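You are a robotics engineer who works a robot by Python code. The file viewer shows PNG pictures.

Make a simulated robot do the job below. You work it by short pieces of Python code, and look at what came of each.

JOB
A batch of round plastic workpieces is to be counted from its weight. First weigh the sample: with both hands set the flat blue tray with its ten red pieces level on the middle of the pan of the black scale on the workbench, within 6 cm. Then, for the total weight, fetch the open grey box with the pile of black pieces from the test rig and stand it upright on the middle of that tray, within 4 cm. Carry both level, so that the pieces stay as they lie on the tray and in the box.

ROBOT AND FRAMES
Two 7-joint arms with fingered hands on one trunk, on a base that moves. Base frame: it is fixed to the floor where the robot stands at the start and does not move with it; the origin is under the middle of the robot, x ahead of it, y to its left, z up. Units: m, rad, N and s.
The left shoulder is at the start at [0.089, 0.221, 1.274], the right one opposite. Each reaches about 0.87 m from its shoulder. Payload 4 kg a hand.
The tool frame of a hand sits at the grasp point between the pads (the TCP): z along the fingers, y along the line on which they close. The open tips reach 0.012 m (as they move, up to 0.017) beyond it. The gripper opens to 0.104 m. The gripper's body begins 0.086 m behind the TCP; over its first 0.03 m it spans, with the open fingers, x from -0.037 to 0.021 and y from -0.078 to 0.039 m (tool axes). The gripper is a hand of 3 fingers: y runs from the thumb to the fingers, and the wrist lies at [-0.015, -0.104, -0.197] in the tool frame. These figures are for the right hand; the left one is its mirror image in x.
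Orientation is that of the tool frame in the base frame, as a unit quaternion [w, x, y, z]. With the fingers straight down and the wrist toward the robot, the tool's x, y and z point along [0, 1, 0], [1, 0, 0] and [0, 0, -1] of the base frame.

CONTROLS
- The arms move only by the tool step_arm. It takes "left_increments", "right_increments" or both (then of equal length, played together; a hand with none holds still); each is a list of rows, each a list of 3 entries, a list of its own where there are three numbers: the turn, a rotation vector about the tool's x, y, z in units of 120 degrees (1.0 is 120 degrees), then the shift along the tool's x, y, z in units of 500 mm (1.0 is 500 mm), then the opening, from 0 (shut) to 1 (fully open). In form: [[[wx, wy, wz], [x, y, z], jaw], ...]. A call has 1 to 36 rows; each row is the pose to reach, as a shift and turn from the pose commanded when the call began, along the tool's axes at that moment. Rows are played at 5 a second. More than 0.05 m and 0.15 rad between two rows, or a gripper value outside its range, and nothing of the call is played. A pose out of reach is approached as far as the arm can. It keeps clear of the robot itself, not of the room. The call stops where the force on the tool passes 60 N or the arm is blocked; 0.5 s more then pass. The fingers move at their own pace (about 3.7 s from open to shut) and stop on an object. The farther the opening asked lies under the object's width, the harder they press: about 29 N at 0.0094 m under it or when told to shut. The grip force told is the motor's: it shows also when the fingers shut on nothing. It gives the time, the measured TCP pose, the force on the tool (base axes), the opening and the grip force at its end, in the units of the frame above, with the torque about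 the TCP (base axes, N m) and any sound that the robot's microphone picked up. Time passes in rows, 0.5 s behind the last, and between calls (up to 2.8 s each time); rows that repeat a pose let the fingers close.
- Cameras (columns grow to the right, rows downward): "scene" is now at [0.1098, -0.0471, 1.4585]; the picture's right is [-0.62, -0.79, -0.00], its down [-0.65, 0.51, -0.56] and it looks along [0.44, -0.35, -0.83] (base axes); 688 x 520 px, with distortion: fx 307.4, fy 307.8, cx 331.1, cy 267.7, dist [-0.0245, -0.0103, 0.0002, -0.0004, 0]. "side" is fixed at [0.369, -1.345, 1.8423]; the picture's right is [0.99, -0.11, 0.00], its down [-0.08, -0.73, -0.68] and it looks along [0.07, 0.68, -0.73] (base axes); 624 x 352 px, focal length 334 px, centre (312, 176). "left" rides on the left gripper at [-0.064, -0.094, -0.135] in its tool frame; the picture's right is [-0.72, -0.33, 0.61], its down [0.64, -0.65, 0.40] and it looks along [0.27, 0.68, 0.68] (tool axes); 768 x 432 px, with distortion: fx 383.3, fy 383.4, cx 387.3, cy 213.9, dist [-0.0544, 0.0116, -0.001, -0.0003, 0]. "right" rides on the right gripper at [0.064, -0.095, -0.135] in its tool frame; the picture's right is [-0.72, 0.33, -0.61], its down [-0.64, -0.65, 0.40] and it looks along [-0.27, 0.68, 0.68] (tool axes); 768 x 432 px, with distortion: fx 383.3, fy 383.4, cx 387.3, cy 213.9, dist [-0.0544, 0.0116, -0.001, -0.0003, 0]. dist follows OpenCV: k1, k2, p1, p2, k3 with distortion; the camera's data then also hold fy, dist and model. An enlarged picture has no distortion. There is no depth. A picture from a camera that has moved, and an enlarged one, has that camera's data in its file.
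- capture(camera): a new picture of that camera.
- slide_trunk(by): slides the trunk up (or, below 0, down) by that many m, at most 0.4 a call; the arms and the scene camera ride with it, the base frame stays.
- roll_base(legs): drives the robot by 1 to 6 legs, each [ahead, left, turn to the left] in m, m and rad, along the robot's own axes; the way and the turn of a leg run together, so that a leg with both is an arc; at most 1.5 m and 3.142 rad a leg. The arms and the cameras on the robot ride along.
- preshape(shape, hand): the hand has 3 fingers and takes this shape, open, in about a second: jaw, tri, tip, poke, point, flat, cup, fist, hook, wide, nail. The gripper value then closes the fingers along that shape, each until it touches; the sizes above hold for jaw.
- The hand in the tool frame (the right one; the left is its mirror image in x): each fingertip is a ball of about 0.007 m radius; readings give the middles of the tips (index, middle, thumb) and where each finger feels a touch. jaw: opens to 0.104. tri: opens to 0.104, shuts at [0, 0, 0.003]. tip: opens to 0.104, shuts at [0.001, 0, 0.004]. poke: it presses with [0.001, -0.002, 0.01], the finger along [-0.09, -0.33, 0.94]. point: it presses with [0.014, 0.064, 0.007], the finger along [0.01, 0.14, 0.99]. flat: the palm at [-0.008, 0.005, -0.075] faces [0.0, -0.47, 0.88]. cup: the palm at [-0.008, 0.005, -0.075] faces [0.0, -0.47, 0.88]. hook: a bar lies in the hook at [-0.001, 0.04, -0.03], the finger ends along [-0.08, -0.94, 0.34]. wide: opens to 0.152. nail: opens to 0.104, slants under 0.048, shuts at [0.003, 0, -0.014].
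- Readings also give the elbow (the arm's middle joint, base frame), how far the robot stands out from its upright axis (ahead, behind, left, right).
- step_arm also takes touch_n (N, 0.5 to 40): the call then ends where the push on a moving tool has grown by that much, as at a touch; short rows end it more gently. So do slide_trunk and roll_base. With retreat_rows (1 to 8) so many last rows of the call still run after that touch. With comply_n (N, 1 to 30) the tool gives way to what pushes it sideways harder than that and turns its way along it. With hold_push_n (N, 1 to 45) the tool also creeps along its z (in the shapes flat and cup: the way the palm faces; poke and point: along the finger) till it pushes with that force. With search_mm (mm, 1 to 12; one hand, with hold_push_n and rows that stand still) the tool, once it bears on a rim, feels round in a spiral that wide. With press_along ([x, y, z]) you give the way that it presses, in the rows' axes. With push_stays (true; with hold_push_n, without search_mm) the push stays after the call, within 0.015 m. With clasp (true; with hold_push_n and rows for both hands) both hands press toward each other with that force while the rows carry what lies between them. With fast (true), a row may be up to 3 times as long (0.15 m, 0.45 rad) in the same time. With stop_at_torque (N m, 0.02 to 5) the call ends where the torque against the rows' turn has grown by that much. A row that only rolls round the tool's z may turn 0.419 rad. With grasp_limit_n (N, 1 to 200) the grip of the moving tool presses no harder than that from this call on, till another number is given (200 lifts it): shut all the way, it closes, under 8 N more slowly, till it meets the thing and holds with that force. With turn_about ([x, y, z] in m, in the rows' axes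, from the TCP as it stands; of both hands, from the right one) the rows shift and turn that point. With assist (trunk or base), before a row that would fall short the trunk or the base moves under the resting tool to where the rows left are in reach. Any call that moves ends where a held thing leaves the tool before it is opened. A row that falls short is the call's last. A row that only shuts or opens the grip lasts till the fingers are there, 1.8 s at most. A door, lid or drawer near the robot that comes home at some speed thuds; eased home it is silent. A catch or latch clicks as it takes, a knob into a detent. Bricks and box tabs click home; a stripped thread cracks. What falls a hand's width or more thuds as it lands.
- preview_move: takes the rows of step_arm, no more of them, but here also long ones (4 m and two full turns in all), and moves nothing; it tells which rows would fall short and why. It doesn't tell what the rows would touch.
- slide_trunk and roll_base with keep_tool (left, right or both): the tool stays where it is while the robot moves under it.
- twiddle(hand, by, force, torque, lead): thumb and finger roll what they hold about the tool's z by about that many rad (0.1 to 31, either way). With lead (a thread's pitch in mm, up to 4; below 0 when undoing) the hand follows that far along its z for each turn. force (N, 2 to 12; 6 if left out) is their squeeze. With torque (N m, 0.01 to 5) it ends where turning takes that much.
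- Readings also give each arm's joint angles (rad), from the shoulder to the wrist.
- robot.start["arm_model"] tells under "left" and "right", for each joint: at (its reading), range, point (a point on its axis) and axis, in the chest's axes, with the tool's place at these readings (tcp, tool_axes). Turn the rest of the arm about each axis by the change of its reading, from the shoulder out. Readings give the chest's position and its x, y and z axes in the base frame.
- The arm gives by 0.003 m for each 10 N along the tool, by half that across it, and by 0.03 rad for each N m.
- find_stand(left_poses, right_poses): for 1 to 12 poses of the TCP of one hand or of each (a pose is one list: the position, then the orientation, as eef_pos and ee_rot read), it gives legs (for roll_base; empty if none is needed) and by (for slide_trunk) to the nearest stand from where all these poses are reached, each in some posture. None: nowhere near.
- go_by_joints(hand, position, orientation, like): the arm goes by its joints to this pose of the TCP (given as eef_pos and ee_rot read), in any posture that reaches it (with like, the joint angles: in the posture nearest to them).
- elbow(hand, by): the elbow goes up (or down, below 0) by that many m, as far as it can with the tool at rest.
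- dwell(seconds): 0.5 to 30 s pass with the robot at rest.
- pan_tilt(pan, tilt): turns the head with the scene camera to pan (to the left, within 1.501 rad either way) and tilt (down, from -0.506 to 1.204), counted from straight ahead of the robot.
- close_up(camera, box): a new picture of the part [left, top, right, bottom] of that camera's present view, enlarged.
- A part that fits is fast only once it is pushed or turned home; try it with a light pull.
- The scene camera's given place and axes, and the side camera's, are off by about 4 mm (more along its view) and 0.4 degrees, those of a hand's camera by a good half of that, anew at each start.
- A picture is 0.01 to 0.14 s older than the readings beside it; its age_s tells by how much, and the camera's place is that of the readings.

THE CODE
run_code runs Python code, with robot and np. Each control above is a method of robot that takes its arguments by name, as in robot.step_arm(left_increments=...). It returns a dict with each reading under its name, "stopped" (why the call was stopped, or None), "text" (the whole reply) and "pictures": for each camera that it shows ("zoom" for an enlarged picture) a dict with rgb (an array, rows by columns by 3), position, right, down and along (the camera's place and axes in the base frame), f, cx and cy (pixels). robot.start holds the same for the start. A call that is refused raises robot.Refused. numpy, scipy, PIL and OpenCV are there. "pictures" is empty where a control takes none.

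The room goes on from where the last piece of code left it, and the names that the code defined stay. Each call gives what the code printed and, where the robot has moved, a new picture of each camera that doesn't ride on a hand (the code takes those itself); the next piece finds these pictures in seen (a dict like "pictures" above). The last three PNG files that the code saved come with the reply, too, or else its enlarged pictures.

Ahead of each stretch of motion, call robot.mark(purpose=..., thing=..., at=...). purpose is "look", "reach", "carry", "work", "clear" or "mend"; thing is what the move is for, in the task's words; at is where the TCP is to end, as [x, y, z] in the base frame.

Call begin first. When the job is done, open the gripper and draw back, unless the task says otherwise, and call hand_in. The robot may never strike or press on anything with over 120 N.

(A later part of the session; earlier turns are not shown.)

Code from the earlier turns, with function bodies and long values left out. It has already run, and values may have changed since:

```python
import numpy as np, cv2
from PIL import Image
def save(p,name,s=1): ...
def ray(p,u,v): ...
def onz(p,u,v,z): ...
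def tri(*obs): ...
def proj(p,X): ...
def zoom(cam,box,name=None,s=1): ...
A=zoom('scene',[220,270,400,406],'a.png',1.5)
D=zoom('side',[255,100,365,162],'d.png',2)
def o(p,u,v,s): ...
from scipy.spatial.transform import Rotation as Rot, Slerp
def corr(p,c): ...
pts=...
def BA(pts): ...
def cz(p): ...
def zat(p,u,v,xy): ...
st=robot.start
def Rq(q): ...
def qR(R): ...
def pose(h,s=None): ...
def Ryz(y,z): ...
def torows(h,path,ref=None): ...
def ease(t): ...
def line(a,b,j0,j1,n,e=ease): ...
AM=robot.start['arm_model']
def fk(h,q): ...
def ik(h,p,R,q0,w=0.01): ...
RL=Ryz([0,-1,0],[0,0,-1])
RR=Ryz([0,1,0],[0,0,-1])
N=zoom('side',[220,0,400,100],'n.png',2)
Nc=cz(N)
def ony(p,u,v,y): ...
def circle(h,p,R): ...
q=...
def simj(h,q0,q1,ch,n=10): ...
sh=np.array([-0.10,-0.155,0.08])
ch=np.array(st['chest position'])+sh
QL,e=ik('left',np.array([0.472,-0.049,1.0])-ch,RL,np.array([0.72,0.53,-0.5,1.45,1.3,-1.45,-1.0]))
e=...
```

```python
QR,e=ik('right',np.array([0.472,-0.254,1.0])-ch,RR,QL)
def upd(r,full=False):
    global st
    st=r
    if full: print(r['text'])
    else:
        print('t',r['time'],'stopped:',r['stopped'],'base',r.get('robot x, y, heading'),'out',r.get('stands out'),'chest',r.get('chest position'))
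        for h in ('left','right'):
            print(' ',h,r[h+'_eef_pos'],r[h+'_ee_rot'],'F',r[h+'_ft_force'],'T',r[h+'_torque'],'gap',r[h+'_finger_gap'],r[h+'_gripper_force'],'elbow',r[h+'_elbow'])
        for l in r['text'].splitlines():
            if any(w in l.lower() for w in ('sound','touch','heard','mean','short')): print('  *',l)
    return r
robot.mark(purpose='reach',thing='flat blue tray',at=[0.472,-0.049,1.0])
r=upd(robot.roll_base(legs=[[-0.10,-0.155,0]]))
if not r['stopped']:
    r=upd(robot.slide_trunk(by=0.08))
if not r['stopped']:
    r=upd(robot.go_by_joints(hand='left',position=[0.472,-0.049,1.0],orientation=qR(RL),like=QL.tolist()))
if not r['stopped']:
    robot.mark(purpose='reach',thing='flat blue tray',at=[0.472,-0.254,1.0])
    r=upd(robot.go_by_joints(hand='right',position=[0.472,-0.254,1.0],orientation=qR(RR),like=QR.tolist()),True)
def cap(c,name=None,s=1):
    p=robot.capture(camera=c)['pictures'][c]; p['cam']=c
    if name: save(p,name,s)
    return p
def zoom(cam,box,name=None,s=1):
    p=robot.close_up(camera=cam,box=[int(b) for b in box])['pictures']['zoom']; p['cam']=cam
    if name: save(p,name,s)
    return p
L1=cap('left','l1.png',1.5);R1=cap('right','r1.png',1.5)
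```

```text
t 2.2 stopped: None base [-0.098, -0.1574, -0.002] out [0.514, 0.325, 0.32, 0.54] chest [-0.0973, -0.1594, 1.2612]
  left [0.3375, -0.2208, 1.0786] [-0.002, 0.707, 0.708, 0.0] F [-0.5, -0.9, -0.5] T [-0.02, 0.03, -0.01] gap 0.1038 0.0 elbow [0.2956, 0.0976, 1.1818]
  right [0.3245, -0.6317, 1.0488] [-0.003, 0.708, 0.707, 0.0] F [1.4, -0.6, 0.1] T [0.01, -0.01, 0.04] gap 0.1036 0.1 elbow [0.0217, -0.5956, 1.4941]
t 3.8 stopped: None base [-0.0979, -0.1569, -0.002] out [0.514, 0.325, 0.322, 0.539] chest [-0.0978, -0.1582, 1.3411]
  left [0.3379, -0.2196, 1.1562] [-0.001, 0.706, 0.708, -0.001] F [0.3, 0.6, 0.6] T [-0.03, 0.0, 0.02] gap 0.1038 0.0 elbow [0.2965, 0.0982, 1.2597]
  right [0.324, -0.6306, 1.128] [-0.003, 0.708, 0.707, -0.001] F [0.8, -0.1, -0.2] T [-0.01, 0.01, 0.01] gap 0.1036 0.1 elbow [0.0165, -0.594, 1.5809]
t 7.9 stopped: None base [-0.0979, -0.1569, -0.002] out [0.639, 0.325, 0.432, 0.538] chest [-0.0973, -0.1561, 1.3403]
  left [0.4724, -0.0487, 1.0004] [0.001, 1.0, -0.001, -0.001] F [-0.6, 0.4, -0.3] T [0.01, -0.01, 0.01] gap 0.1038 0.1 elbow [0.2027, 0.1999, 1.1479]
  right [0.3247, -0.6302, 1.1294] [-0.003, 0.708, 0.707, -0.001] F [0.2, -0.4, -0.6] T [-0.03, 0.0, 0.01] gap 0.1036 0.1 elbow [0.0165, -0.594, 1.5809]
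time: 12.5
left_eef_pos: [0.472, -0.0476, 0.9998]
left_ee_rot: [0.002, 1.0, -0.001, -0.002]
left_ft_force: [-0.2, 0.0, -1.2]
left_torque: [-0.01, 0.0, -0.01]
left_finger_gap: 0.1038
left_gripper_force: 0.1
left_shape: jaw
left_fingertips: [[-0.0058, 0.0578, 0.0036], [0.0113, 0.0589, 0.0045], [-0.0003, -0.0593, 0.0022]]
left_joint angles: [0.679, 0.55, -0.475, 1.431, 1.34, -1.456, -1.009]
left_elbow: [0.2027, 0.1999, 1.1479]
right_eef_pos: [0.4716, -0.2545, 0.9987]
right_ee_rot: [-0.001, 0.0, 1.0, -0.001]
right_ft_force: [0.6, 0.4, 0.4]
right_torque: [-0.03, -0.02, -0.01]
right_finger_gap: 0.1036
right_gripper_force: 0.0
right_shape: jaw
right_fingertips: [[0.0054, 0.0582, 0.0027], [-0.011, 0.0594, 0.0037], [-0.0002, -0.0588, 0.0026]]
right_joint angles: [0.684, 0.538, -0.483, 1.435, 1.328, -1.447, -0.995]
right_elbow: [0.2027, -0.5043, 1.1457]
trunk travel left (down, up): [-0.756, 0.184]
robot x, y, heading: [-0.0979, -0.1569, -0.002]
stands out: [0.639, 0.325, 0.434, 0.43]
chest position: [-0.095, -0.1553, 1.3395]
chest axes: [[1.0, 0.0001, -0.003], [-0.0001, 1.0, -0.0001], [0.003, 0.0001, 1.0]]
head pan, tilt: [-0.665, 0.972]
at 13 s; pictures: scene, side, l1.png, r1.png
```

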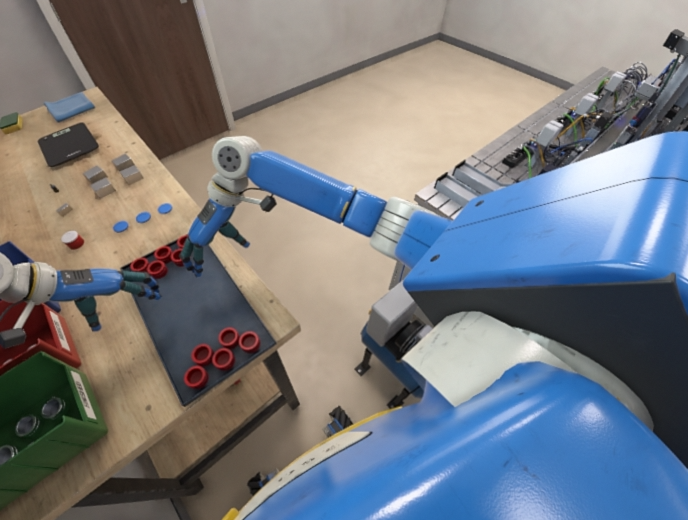

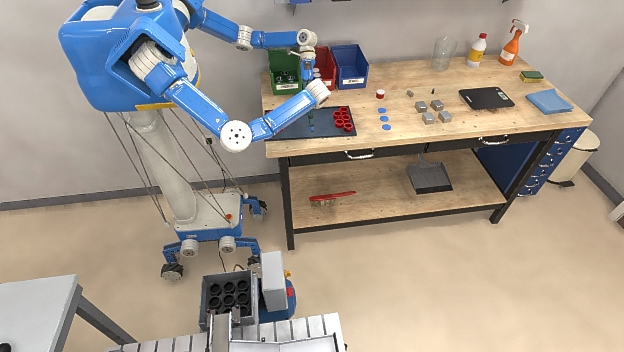

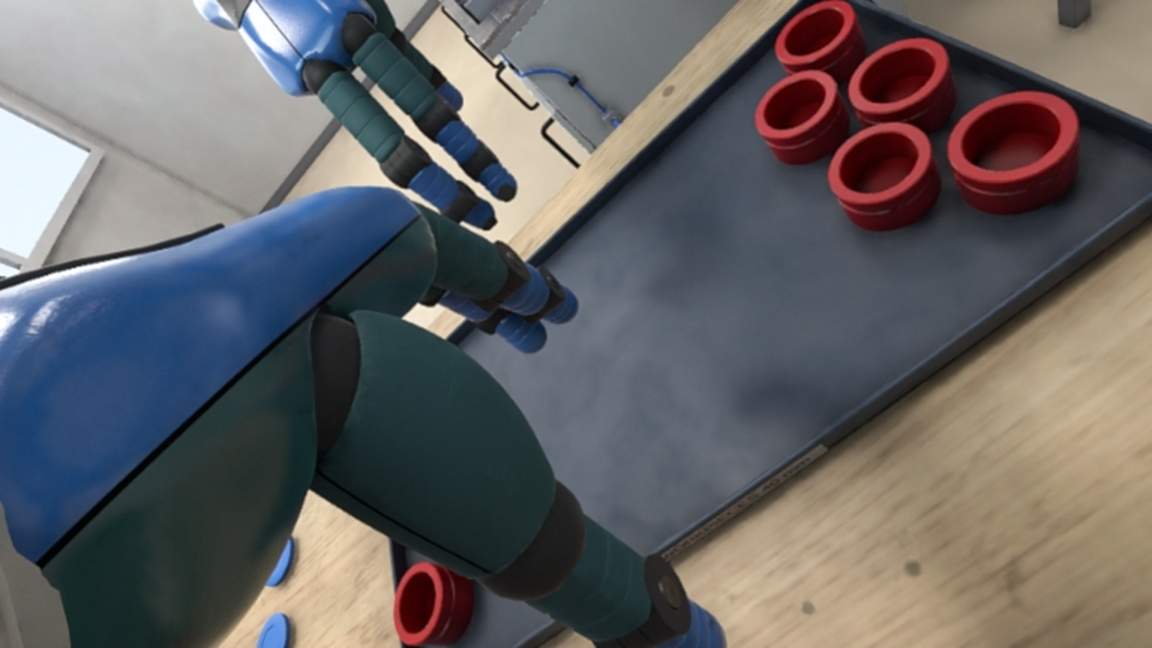

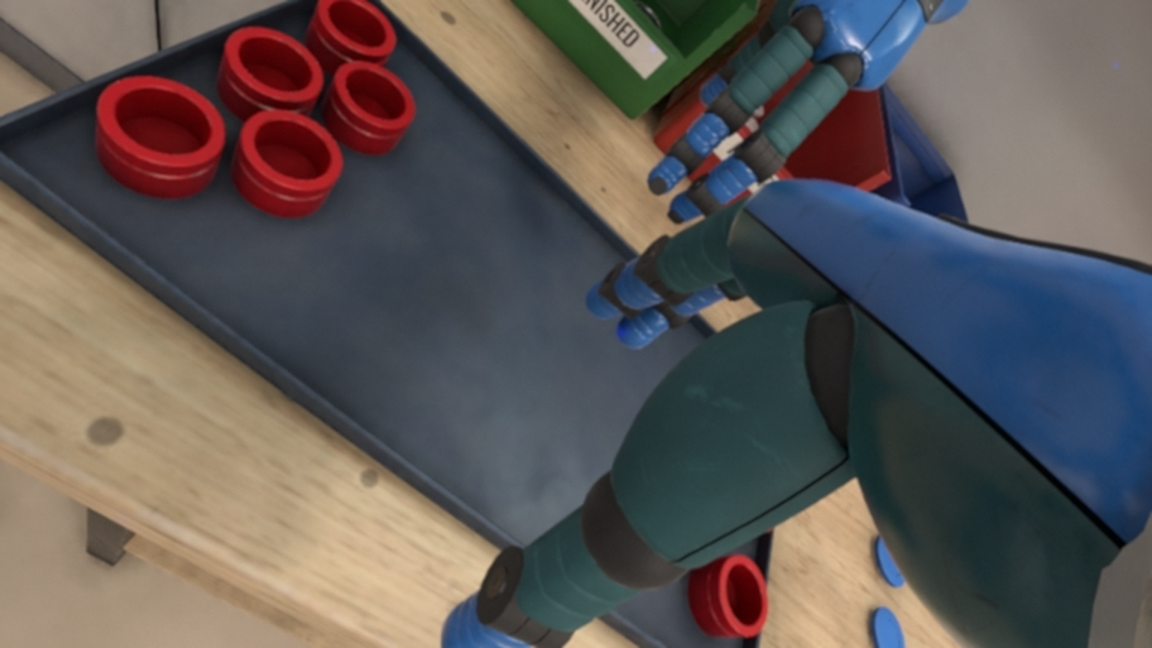

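```python
pts['p6'][1].extend([o(L1,814,33,1.5),o(R1,160,116,1.5)])
pts['k2'][1].append(o(R1,369,478,1.5))
pts.update({'pa':('pc',[o(A,536,238,1.5),o(L1,796,104,1.5),o(R1,291,148,1.5)]),
'pcc':('pc',[o(A,522,365,1.5),o(L1,899,74,1.5),o(R1,274,62,1.5)]),
'pd':('pc',[o(A,386,340,1.5),o(L1,880,160,1.5),o(R1,374,92,1.5)]),
'pe':('pc',[o(A,364,478,1.5),o(L1,1012,136,1.5),o(R1,356,27,1.5)]),
'k5':('bench',[o(A,749,36,1.5),o(L1,668,91,1.5),o(R1,105,431,1.5)]),
'k6':('bench',[o(L1,912,568,1.5),o(R1,567,146,1.5),o(D,478,51,2)]),
'k7':('bench',[o(L1,808,607,1.5),o(R1,603,189,1.5),o(D,571,55,2)])})
CC,GZ,XX=BA(pts)
print(CC,GZ)
for n in XX: print(n,XX[n])
zr=GZ['rim']
print('left rim centre',[onz(*o(cz(L1),u,v,1.5),zr) for u,v in [(700,524),(820,438),(1000,305),(1140,203)]])
print('right rim centre',[onz(*o(cz(R1),u,v,1.5),zr) for u,v in [(20,168),(250,342),(490,521)]])
def overlay(p,lines,name,s=1.5,col=(0,255,0)):
    im=cv2.resize(np.asarray(p['rgb']).astype('uint8'),None,fx=s,fy=s,interpolation=cv2.INTER_CUBIC); q=cz(p)
    for a,b in lines:
        X=np.linspace(a,b,60); ok=((X-q['position'])@q['along'])>0.6*np.linalg.norm(X-q['position'],axis=1)
        if ok.sum()<1: continue
        for u,v in (proj(q,X[ok])+.5)*s-.5:
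            if abs(u)<5000 and abs(v)<5000: cv2.circle(im,(int(round(u)),int(round(v))),1,col,-1)
    Image.fromarray(im).save(name)
ls=[(XX['nf'],XX['ff']),(XX['nb'],XX['fb']),(XX['nf'],XX['nb']),(XX['ff'],XX['fb'])]
overlay(L1,ls,'l1.png');overlay(R1,ls,'r1.png')
```

```text
cost 45.87786409386145 199
{'scene': array([ 0.0043, -0.0042,  0.0024, -0.0023, -0.0027,  0.0008]), 'side': array([ 0.0007, -0.0018, -0.0054, -0.0011, -0.0001, -0.0086]), 'left': array([ 0.0045, -0.0012, -0.    , -0.0015, -0.0006,  0.0047]), 'right': array([ 0.0025,  0.0025,  0.0032, -0.    ,  0.002 ,  0.0025])} {'bench': np.float64(0.9037335248686823), 'pan': np.float64(0.9232319325350323), 'pc': np.float64(0.928060833696557), 'rim': np.float64(0.9170592074468595)}
ff [ 0.6751 -0.2557  0.9171]
fb [ 0.6764 -0.0485  0.917 ]
nf [ 0.275  -0.2529  0.917 ]
nb [ 0.2772 -0.045   0.9171]
ffb [ 0.6768 -0.2559  0.9038]
k1 [ 0.6366 -0.2712  0.9037]
k2 [ 0.4509 -0.2625  0.9037]
k3 [ 0.7507 -0.0505  0.9037]
k4 [ 1.2597 -0.1664  0.9038]
cap [ 0.8189 -0.2149  0.909 ]
d1 [ 1.4268 -0.0207  0.9232]
d2 [ 1.4509 -0.0198  0.9232]
d3 [ 1.4528 -0.0799  0.9232]
d4 [ 1.4292 -0.0809  0.9232]
T [1.4367 0.0044 0.9252]
logo [ 1.2642 -0.0777  0.9232]
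p1 [ 0.6442 -0.2119  0.9281]
p2 [ 0.6104 -0.1815  0.9281]
p5 [ 0.6449 -0.0919  0.9281]
p6 [ 0.3072 -0.2092  0.9283]
plate [ 0.4921 -0.957   0.7813]
pa [ 0.3417 -0.1794  0.9279]
pcc [ 0.3077 -0.1489  0.9282]
pd [ 0.3418 -0.1194  0.9284]
pe [ 0.3089 -0.0891  0.9274]
k5 [ 0.3718 -0.2991  0.9036]
k6 [0.4342 0.0037 0.9038]
k7 [ 0.4723 -0.0031  0.9037]
left rim centre [array([ 0.4894, -0.0457,  0.9171]), array([ 0.4312, -0.0458,  0.9171]), array([ 0.3548, -0.0461,  0.9171]), array([ 0.3031, -0.0454,  0.9171])]
right rim centre [array([ 0.2952, -0.2519,  0.9171]), array([ 0.385 , -0.2522,  0.9171]), array([ 0.4998, -0.2538,  0.9171])]
at 13 s; pictures: l1.png, r1.png
```

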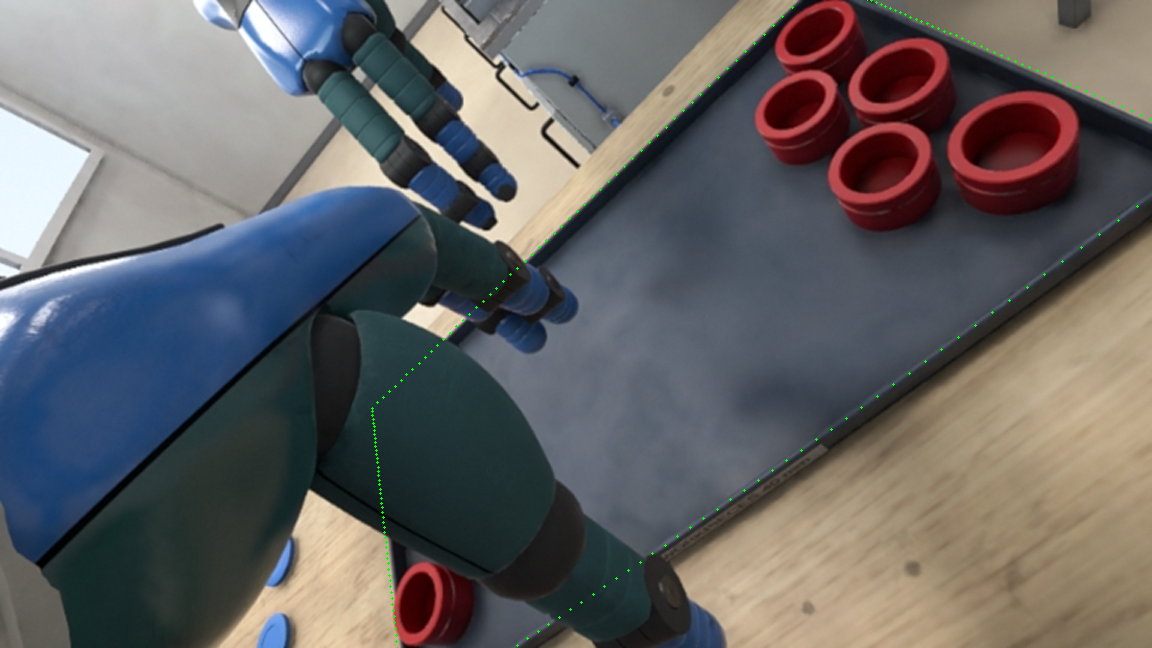

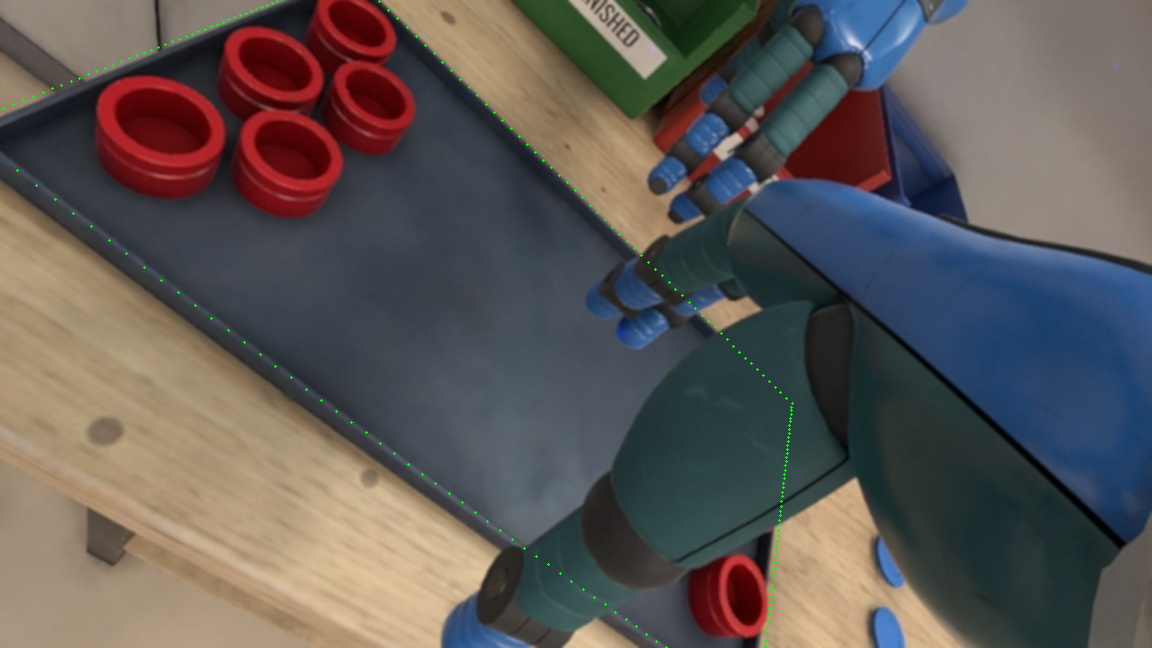

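```python
yaw=Rot.from_rotvec([0,0,-0.006]); RLg=yaw*RL; RRg=yaw*RR
CMD={'left':(np.array([0.472,-0.049,1.0]),RL),'right':(np.array([0.472,-0.254,1.0]),RR)}
robot.mark(purpose='reach',thing='flat blue tray',at=[0.475,-0.0475,0.92])
pl=line(pose('left'),([0.475,-0.0475,0.936],RLg),1,0.17,15); pr=line(pose('right'),([0.475,-0.253,0.936],RRg),1,0.17,15)
js=np.linspace(1,0.17,15)[1:].tolist()+[0.17]
pl=[(p,R,j) for (p,R,_),j in zip(pl,js)];pr=[(p,R,j) for (p,R,_),j in zip(pr,js)]
r=upd(robot.step_arm(left_increments=torows('left',pl),right_increments=torows('right',pr)),True)
L2=cap('left','l2.png',1.5);R2=cap('right','r2.png',1.5)
```

```text
time: 16.8
left_eef_pos: [0.4753, -0.0478, 0.9367]
left_ee_rot: [-0.003, 1.0, -0.001, 0.0]
left_ft_force: [0.2, -0.8, -0.1]
left_torque: [-0.06, -0.01, 0.02]
left_finger_gap: 0.0171
left_gripper_force: 0.0
left_shape: jaw
left_fingertips: [[-0.0062, 0.0155, 0.0046], [0.0113, 0.0157, 0.0038], [0.0003, -0.0174, 0.0027]]
left_joint angles: [0.642, 0.497, -0.515, 1.297, 1.302, -1.363, -1.134]
left_elbow: [0.1927, 0.1864, 1.1363]
right_eef_pos: [0.4755, -0.2526, 0.9367]
right_ee_rot: [-0.001, 0.0, 1.0, -0.001]
right_ft_force: [-0.3, -0.6, -0.8]
right_torque: [0.02, -0.01, -0.02]
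right_finger_gap: 0.0177
right_gripper_force: 0.1
right_shape: jaw
right_fingertips: [[0.0062, 0.016, 0.0044], [-0.0103, 0.0158, 0.0036], [-0.0005, -0.0173, 0.0032]]
right_joint angles: [0.648, 0.482, -0.522, 1.297, 1.295, -1.354, -1.119]
right_elbow: [0.1982, -0.4886, 1.1316]
left joints allow a turn about the tool's z of: [1.92, -2.967]
right joints allow a turn about the tool's z of: [2.967, -1.92]
trunk travel left (down, up): [-0.756, 0.184]
robot x, y, heading: [-0.0979, -0.1569, -0.002]
stands out: [0.64, 0.325, 0.42, 0.415]
chest position: [-0.0951, -0.1553, 1.3395]
chest axes: [[1.0, 0.0001, -0.0029], [-0.0001, 1.0, 0.0], [0.0029, 0.0, 1.0]]
head pan, tilt: [-0.665, 0.972]
at 17 s; pictures: scene, side, l2.png, r2.png
```

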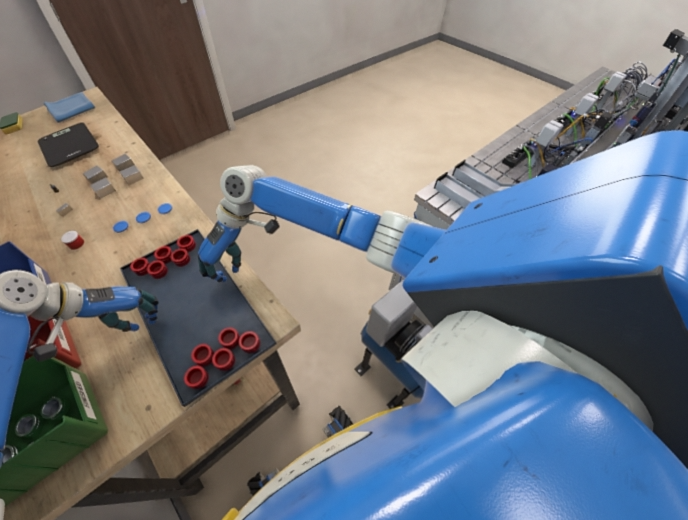

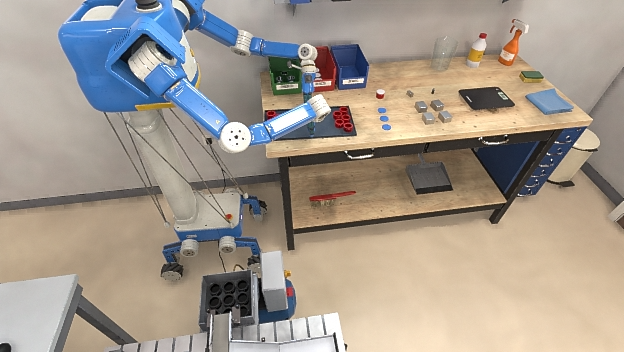

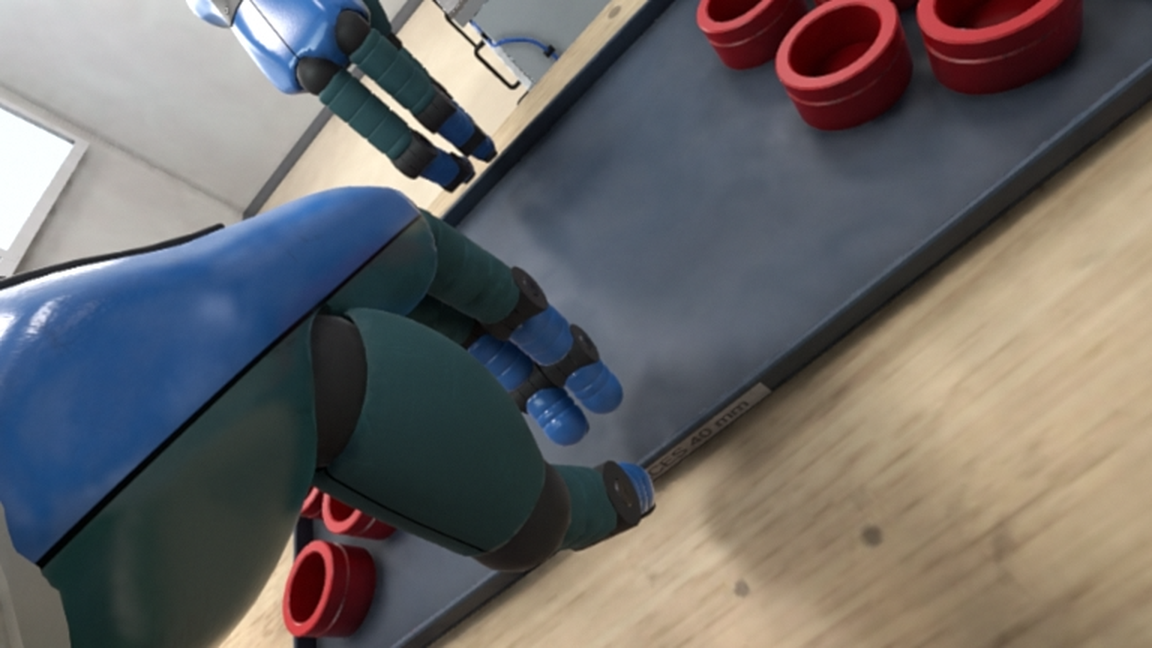

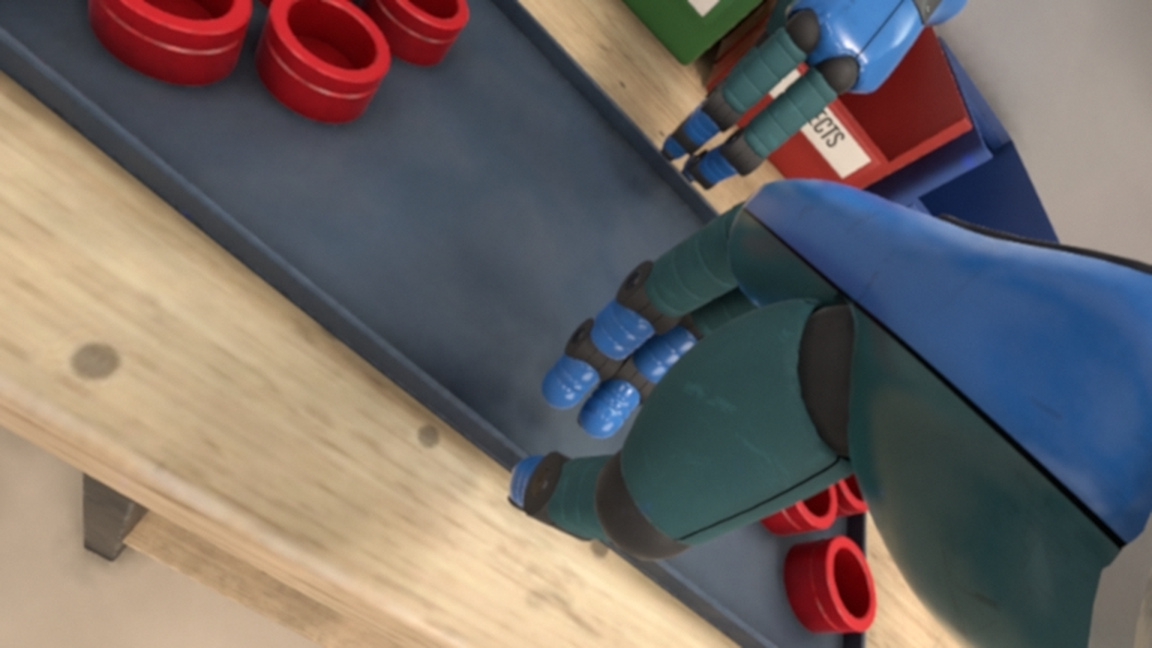

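```python
print('left rim centre',[onz(*o(cz(L2),u,v,1.5),zr) for u,v in [(700,418),(900,262),(1100,102)]])
print('right rim centre',[onz(*o(cz(R2),u,v,1.5),zr) for u,v in [(100,112),(300,277),(500,437)]])
lin=lambda t:t
pl=line(pose('left'),([0.475,-0.048,0.913],RLg),.17,0.17,10,lin); pr=line(pose('right'),([0.475,-0.2525,0.913],RRg),.17,0.17,10,lin)
r=upd(robot.step_arm(left_increments=torows('left',pl),right_increments=torows('right',pr),touch_n=3),True)
L2=cap('left','l2.png',1.5);R2=cap('right','r2.png',1.5)
```

```text
left rim centre [array([ 0.4532, -0.0467,  0.9171]), array([ 0.3814, -0.0464,  0.9171]), array([ 0.3201, -0.0465,  0.9171])]
right rim centre [array([ 0.3282, -0.2534,  0.9171]), array([ 0.3923, -0.2547,  0.9171]), array([ 0.4674, -0.2558,  0.9171])]
time: 19.6
left_eef_pos: [0.4753, -0.0498, 0.9155]
left_ee_rot: [0.0, 1.0, -0.005, 0.003]
left_ft_force: [0.3, -1.1, 0.9]
left_torque: [-0.01, 0.0, 0.03]
left_finger_gap: 0.0172
left_gripper_force: 0.1
left_shape: jaw
left_fingertips: [[-0.0062, 0.0155, 0.0046], [0.0113, 0.0157, 0.0038], [0.0003, -0.0174, 0.0027]]
left_touch: [[-0.01, 0.0163, 0.0124], -, -]
left_joint angles: [0.628, 0.475, -0.524, 1.25, 1.297, -1.33, -1.189]
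left_elbow: [0.1916, 0.1802, 1.1256]
right_eef_pos: [0.4749, -0.2521, 0.9161]
right_ee_rot: [0.001, 0.005, 1.0, 0.003]
right_ft_force: [0.7, -1.0, 0.0]
right_torque: [0.01, -0.03, -0.02]
right_finger_gap: 0.0177
right_gripper_force: 0.0
right_shape: jaw
right_fingertips: [[0.0062, 0.016, 0.0044], [-0.0103, 0.0158, 0.0036], [-0.0005, -0.0173, 0.0032]]
right_joint angles: [0.63, 0.464, -0.527, 1.251, 1.286, -1.316, -1.159]
right_elbow: [0.1894, -0.4841, 1.1253]
left joints allow a turn about the tool's z of: [1.222, -2.793]
right joints allow a turn about the tool's z of: [2.618, -1.222]
trunk travel left (down, up): [-0.756, 0.184]
robot x, y, heading: [-0.0979, -0.1569, -0.002]
stands out: [0.638, 0.325, 0.414, 0.411]
chest position: [-0.0952, -0.1555, 1.3395]
chest axes: [[1.0, 0.0001, -0.0028], [-0.0001, 1.0, 0.0001], [0.0028, -0.0001, 1.0]]
head pan, tilt: [-0.665, 0.972]
stopped in row 10 (left hand): the force on the tool changed by as much as was asked; the commanded pose now lies on the row's line, as far along as the tool got
at 20 s; pictures: scene, side, l2.png, r2.png
```

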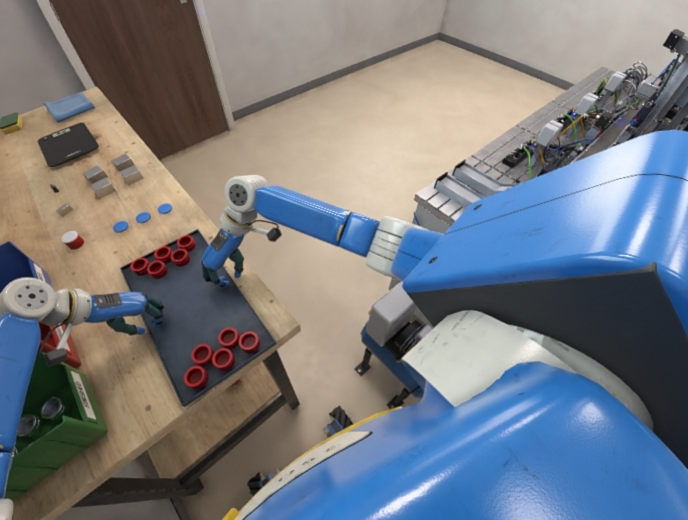

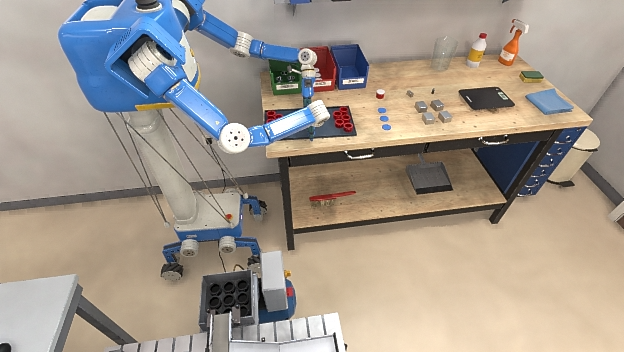

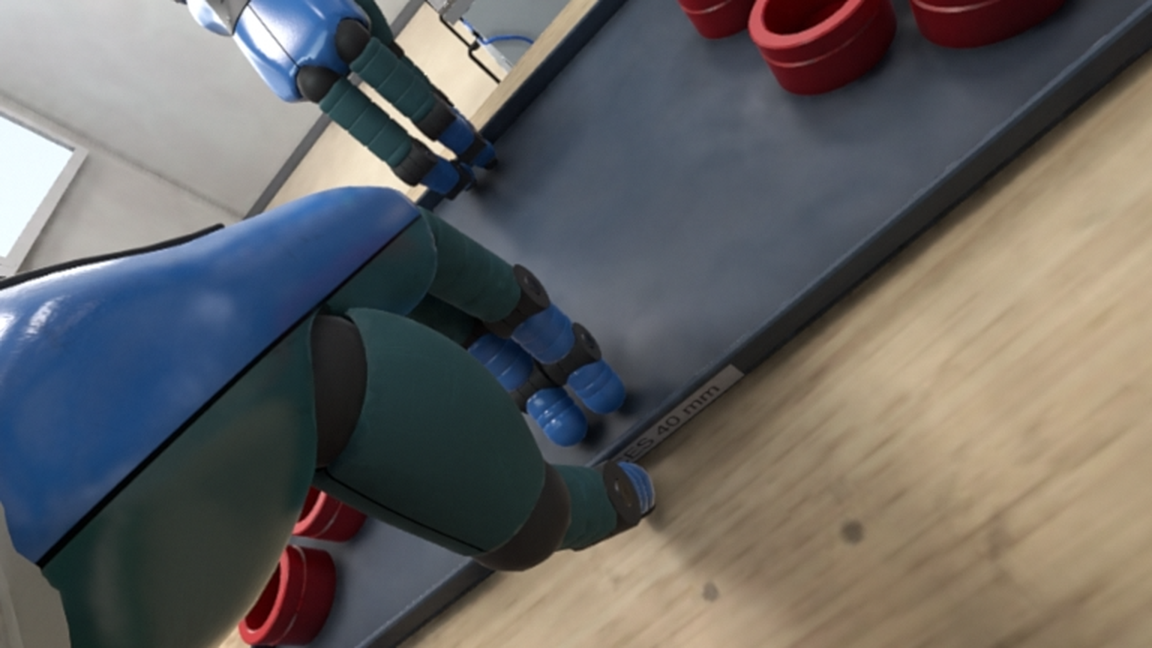

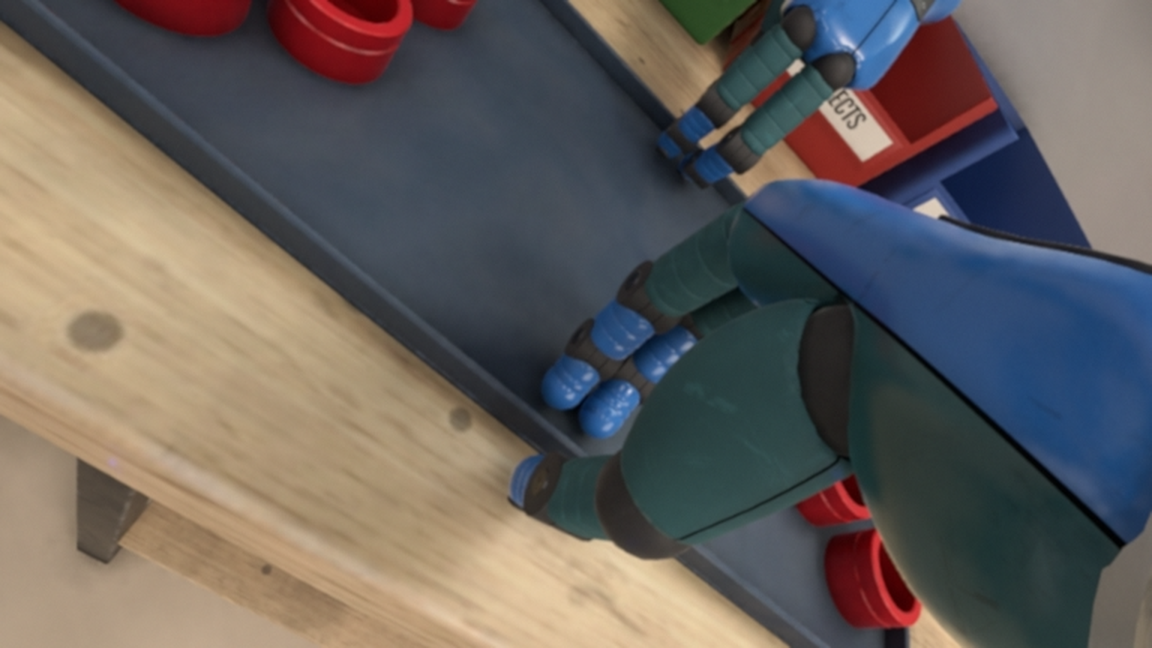

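```python
zr=0.913
for f in (cz,lambda p:p):
    print('left rim centre',[onz(*o(f(L2),u,v,1.5),zr) for u,v in [(610,449),(730,355),(900,211),(1100,42)]])
    print('right rim centre',[onz(*o(f(R2),u,v,1.5),zr) for u,v in [(100,52),(300,222),(570,446)]])
    print('left bottom',[onz(*o(f(L2),u,v,1.5),0.9) for u,v in [(746,376),(1000,178)]])
    print('right bottom',[onz(*o(f(R2),u,v,1.5),0.9) for u,v in [(200,183),(450,381)]])
    for h,p in (('left',L2),('right',R2)):
        P_,R_=pose(h); print(h,(proj(f(p),R_.apply(st[h+'_fingertips'])+P_)+.5)*1.5)
a=zoom('left',[330,220,510,350],'a.png',1.5);b=zoom('right',[300,220,480,350],'b.png',1.5)
c=zoom('scene',[0,230,260,420],'c.png',1.5)
```

```text
left rim centre [array([ 0.4748, -0.048 ,  0.913 ]), array([ 0.4301, -0.0469,  0.913 ]), array([ 0.3741, -0.0476,  0.913 ]), array([ 0.3174, -0.0478,  0.913 ])]
right rim centre [array([ 0.3243, -0.2507,  0.913 ]), array([ 0.3837, -0.2524,  0.913 ]), array([ 0.4816, -0.2548,  0.913 ])]
left bottom [array([ 0.4318, -0.0465,  0.9   ]), array([ 0.3495, -0.0445,  0.9   ])]
right bottom [array([ 0.3572, -0.2536,  0.9   ]), array([ 0.4426, -0.2541,  0.9   ])]
left [[607.8756 396.7002]
 [566.5355 428.3341]
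 [628.9424 496.0186]]
right [[558.2454 377.7284]
 [596.4097 408.2837]
 [536.8842 475.2793]]
left rim centre [array([ 0.474 , -0.0444,  0.913 ]), array([ 0.4287, -0.0434,  0.913 ]), array([ 0.372 , -0.0442,  0.913 ]), array([ 0.3146, -0.0444,  0.913 ])]
right rim centre [array([ 0.3211, -0.2504,  0.913 ]), array([ 0.3814, -0.252 ,  0.913 ]), array([ 0.4809, -0.2541,  0.913 ])]
left bottom [array([ 0.4304, -0.0428,  0.9   ]), array([ 0.3472, -0.0409,  0.9   ])]
right bottom [array([ 0.3546, -0.2535,  0.9   ]), array([ 0.4412, -0.2537,  0.9   ])]
left [[601.862  390.5597]
 [561.6845 421.4716]
 [621.6123 486.4806]]
right [[559.6663 381.5028]
 [597.2091 411.6494]
 [538.3803 478.0449]]
at 20 s; pictures: a.png, b.png, c.png
```

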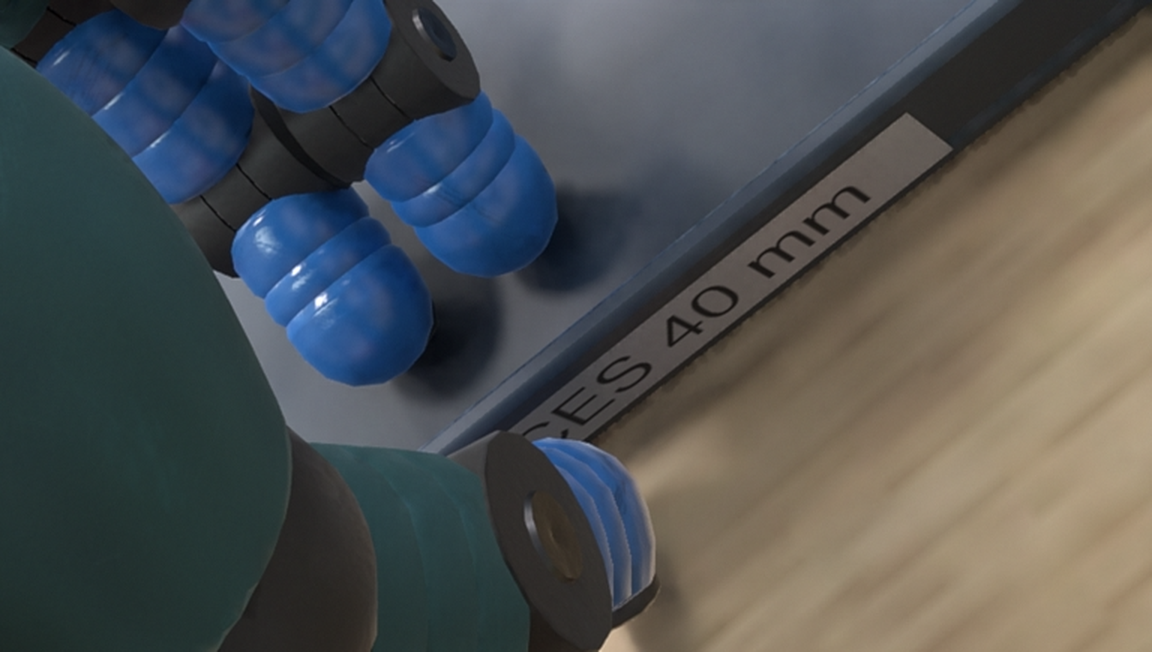

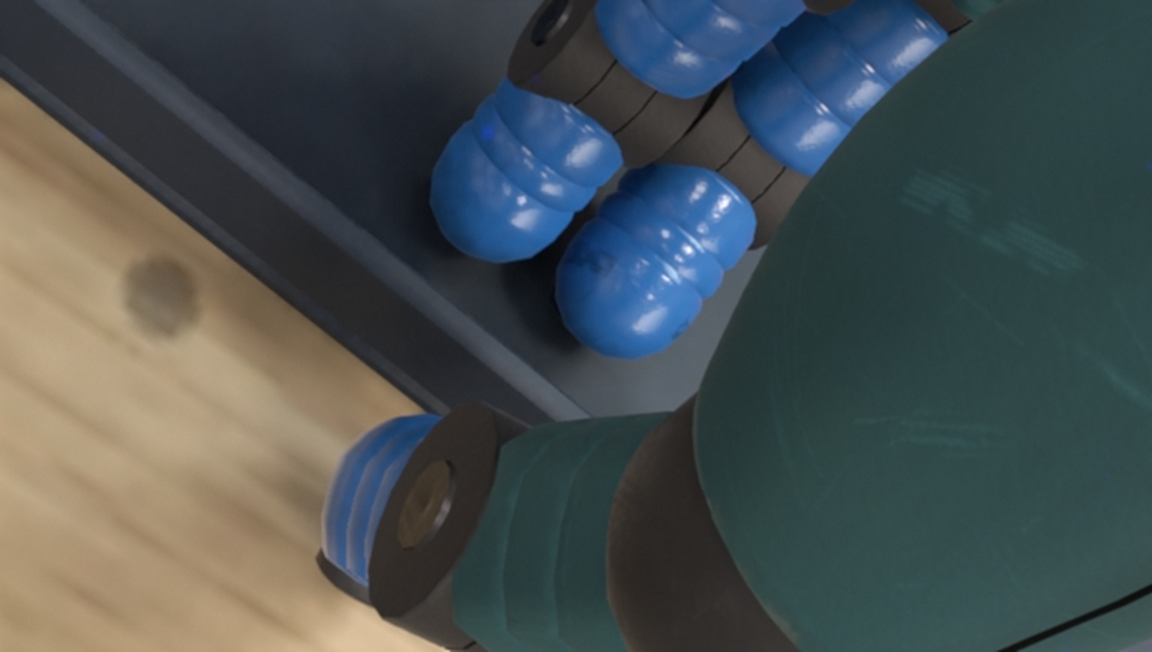

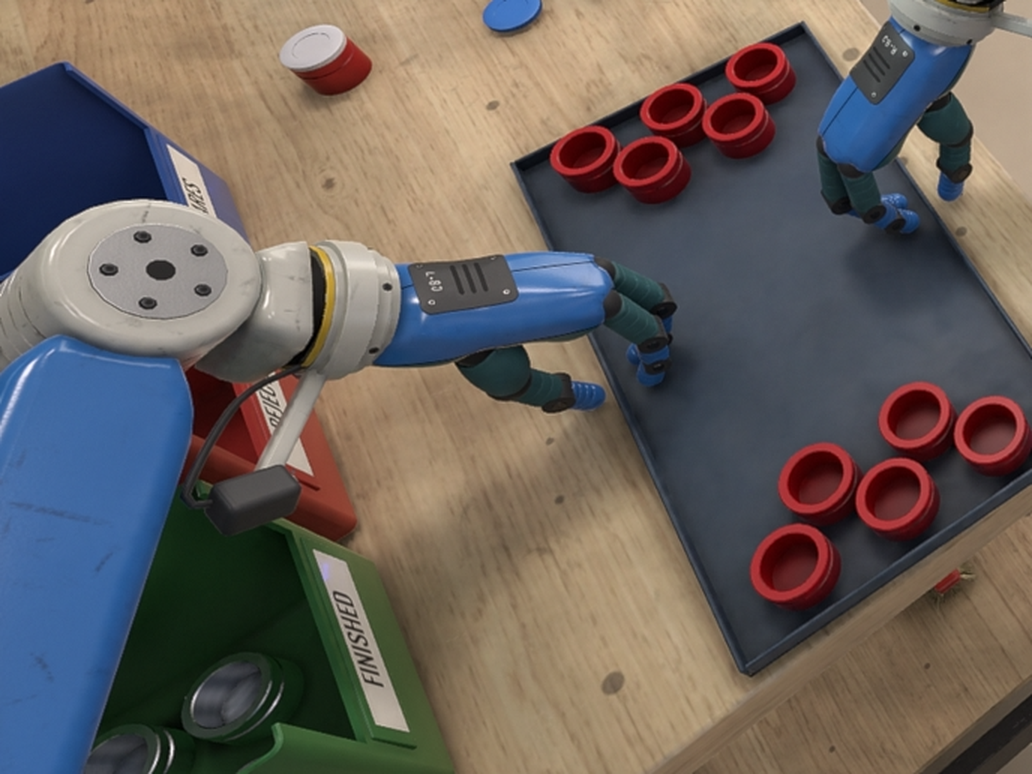

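```python
tilt=Rot.from_rotvec([-0.10,0,0]); RLg=yaw*RL*tilt; RRg=yaw*RR*tilt
GL=np.array([0.475,-0.0478,0.9143]); GR=np.array([0.475,-0.2542,0.9143])
pl=line(pose('left'),(GL,RLg),.17,0.08,4)+[(GL,RLg,0.0)]*4; pr=line(pose('right'),(GR,RRg),.17,0.08,4)+[(GR,RRg,0.0)]*4
r=upd(robot.step_arm(left_increments=torows('left',pl),right_increments=torows('right',pr)),True)
a=zoom('left',[330,220,510,350],'a.png',1.2);b=zoom('right',[300,220,480,350],'b.png',1.2)
c=zoom('scene',[90,200,310,420],'c.png',1.5)
```

```text
time: 21.6
left_eef_pos: [0.4746, -0.0466, 0.9139]
left_ee_rot: [0.049, 0.999, -0.002, -0.003]
left_ft_force: [-1.0, 1.9, 0.0]
left_mean force: [-0.1, 2.34, 0.6]
left_torque: [-0.03, -0.01, -0.01]
left_finger_gap: 0.0062
left_gripper_force: 28.2
left_shape: jaw
left_fingertips: [[-0.0048, 0.0059, 0.002], [0.011, 0.0071, 0.002], [-0.0011, -0.0045, 0.0013]]
left_touch: [[-0.0052, 0.0011, 0.002], [0.011, 0.0027, 0.0023], [-0.0007, -0.0001, 0.0013]]
left_joint angles: [0.606, 0.469, -0.469, 1.204, 1.381, -1.328, -1.271]
left_elbow: [0.1835, 0.1818, 1.1215]
right_eef_pos: [0.4757, -0.2558, 0.914]
right_ee_rot: [0.0, 0.005, 0.999, 0.049]
right_ft_force: [1.9, -2.8, 0.1]
right_mean force: [0.27, -2.15, -0.33]
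right_torque: [0.02, -0.02, -0.05]
right_finger_gap: 0.0063
right_gripper_force: 29.1
right_shape: jaw
right_fingertips: [[0.007, 0.0073, 0.0018], [-0.0102, 0.0083, 0.0019], [0.0009, -0.0054, 0.0008]]
right_touch: [[0.0061, 0.0019, 0.0016], [-0.0104, 0.003, 0.0022], [0.0012, -0.0005, 0.0019]]
right_joint angles: [0.604, 0.461, -0.476, 1.213, 1.365, -1.307, -1.25]
right_elbow: [0.1854, -0.4876, 1.1202]
left joints allow a turn about the tool's z of: [1.222, -2.793]
right joints allow a turn about the tool's z of: [2.618, -1.222]
trunk travel left (down, up): [-0.756, 0.184]
robot x, y, heading: [-0.0979, -0.1569, -0.002]
stands out: [0.638, 0.325, 0.414, 0.411]
chest position: [-0.0949, -0.1555, 1.3395]
chest axes: [[1.0, 0.0001, -0.003], [-0.0001, 1.0, 0.0001], [0.003, -0.0001, 1.0]]
head pan, tilt: [-0.665, 0.972]
at 22 s; pictures: scene, side, a.png, b.png, c.png
```

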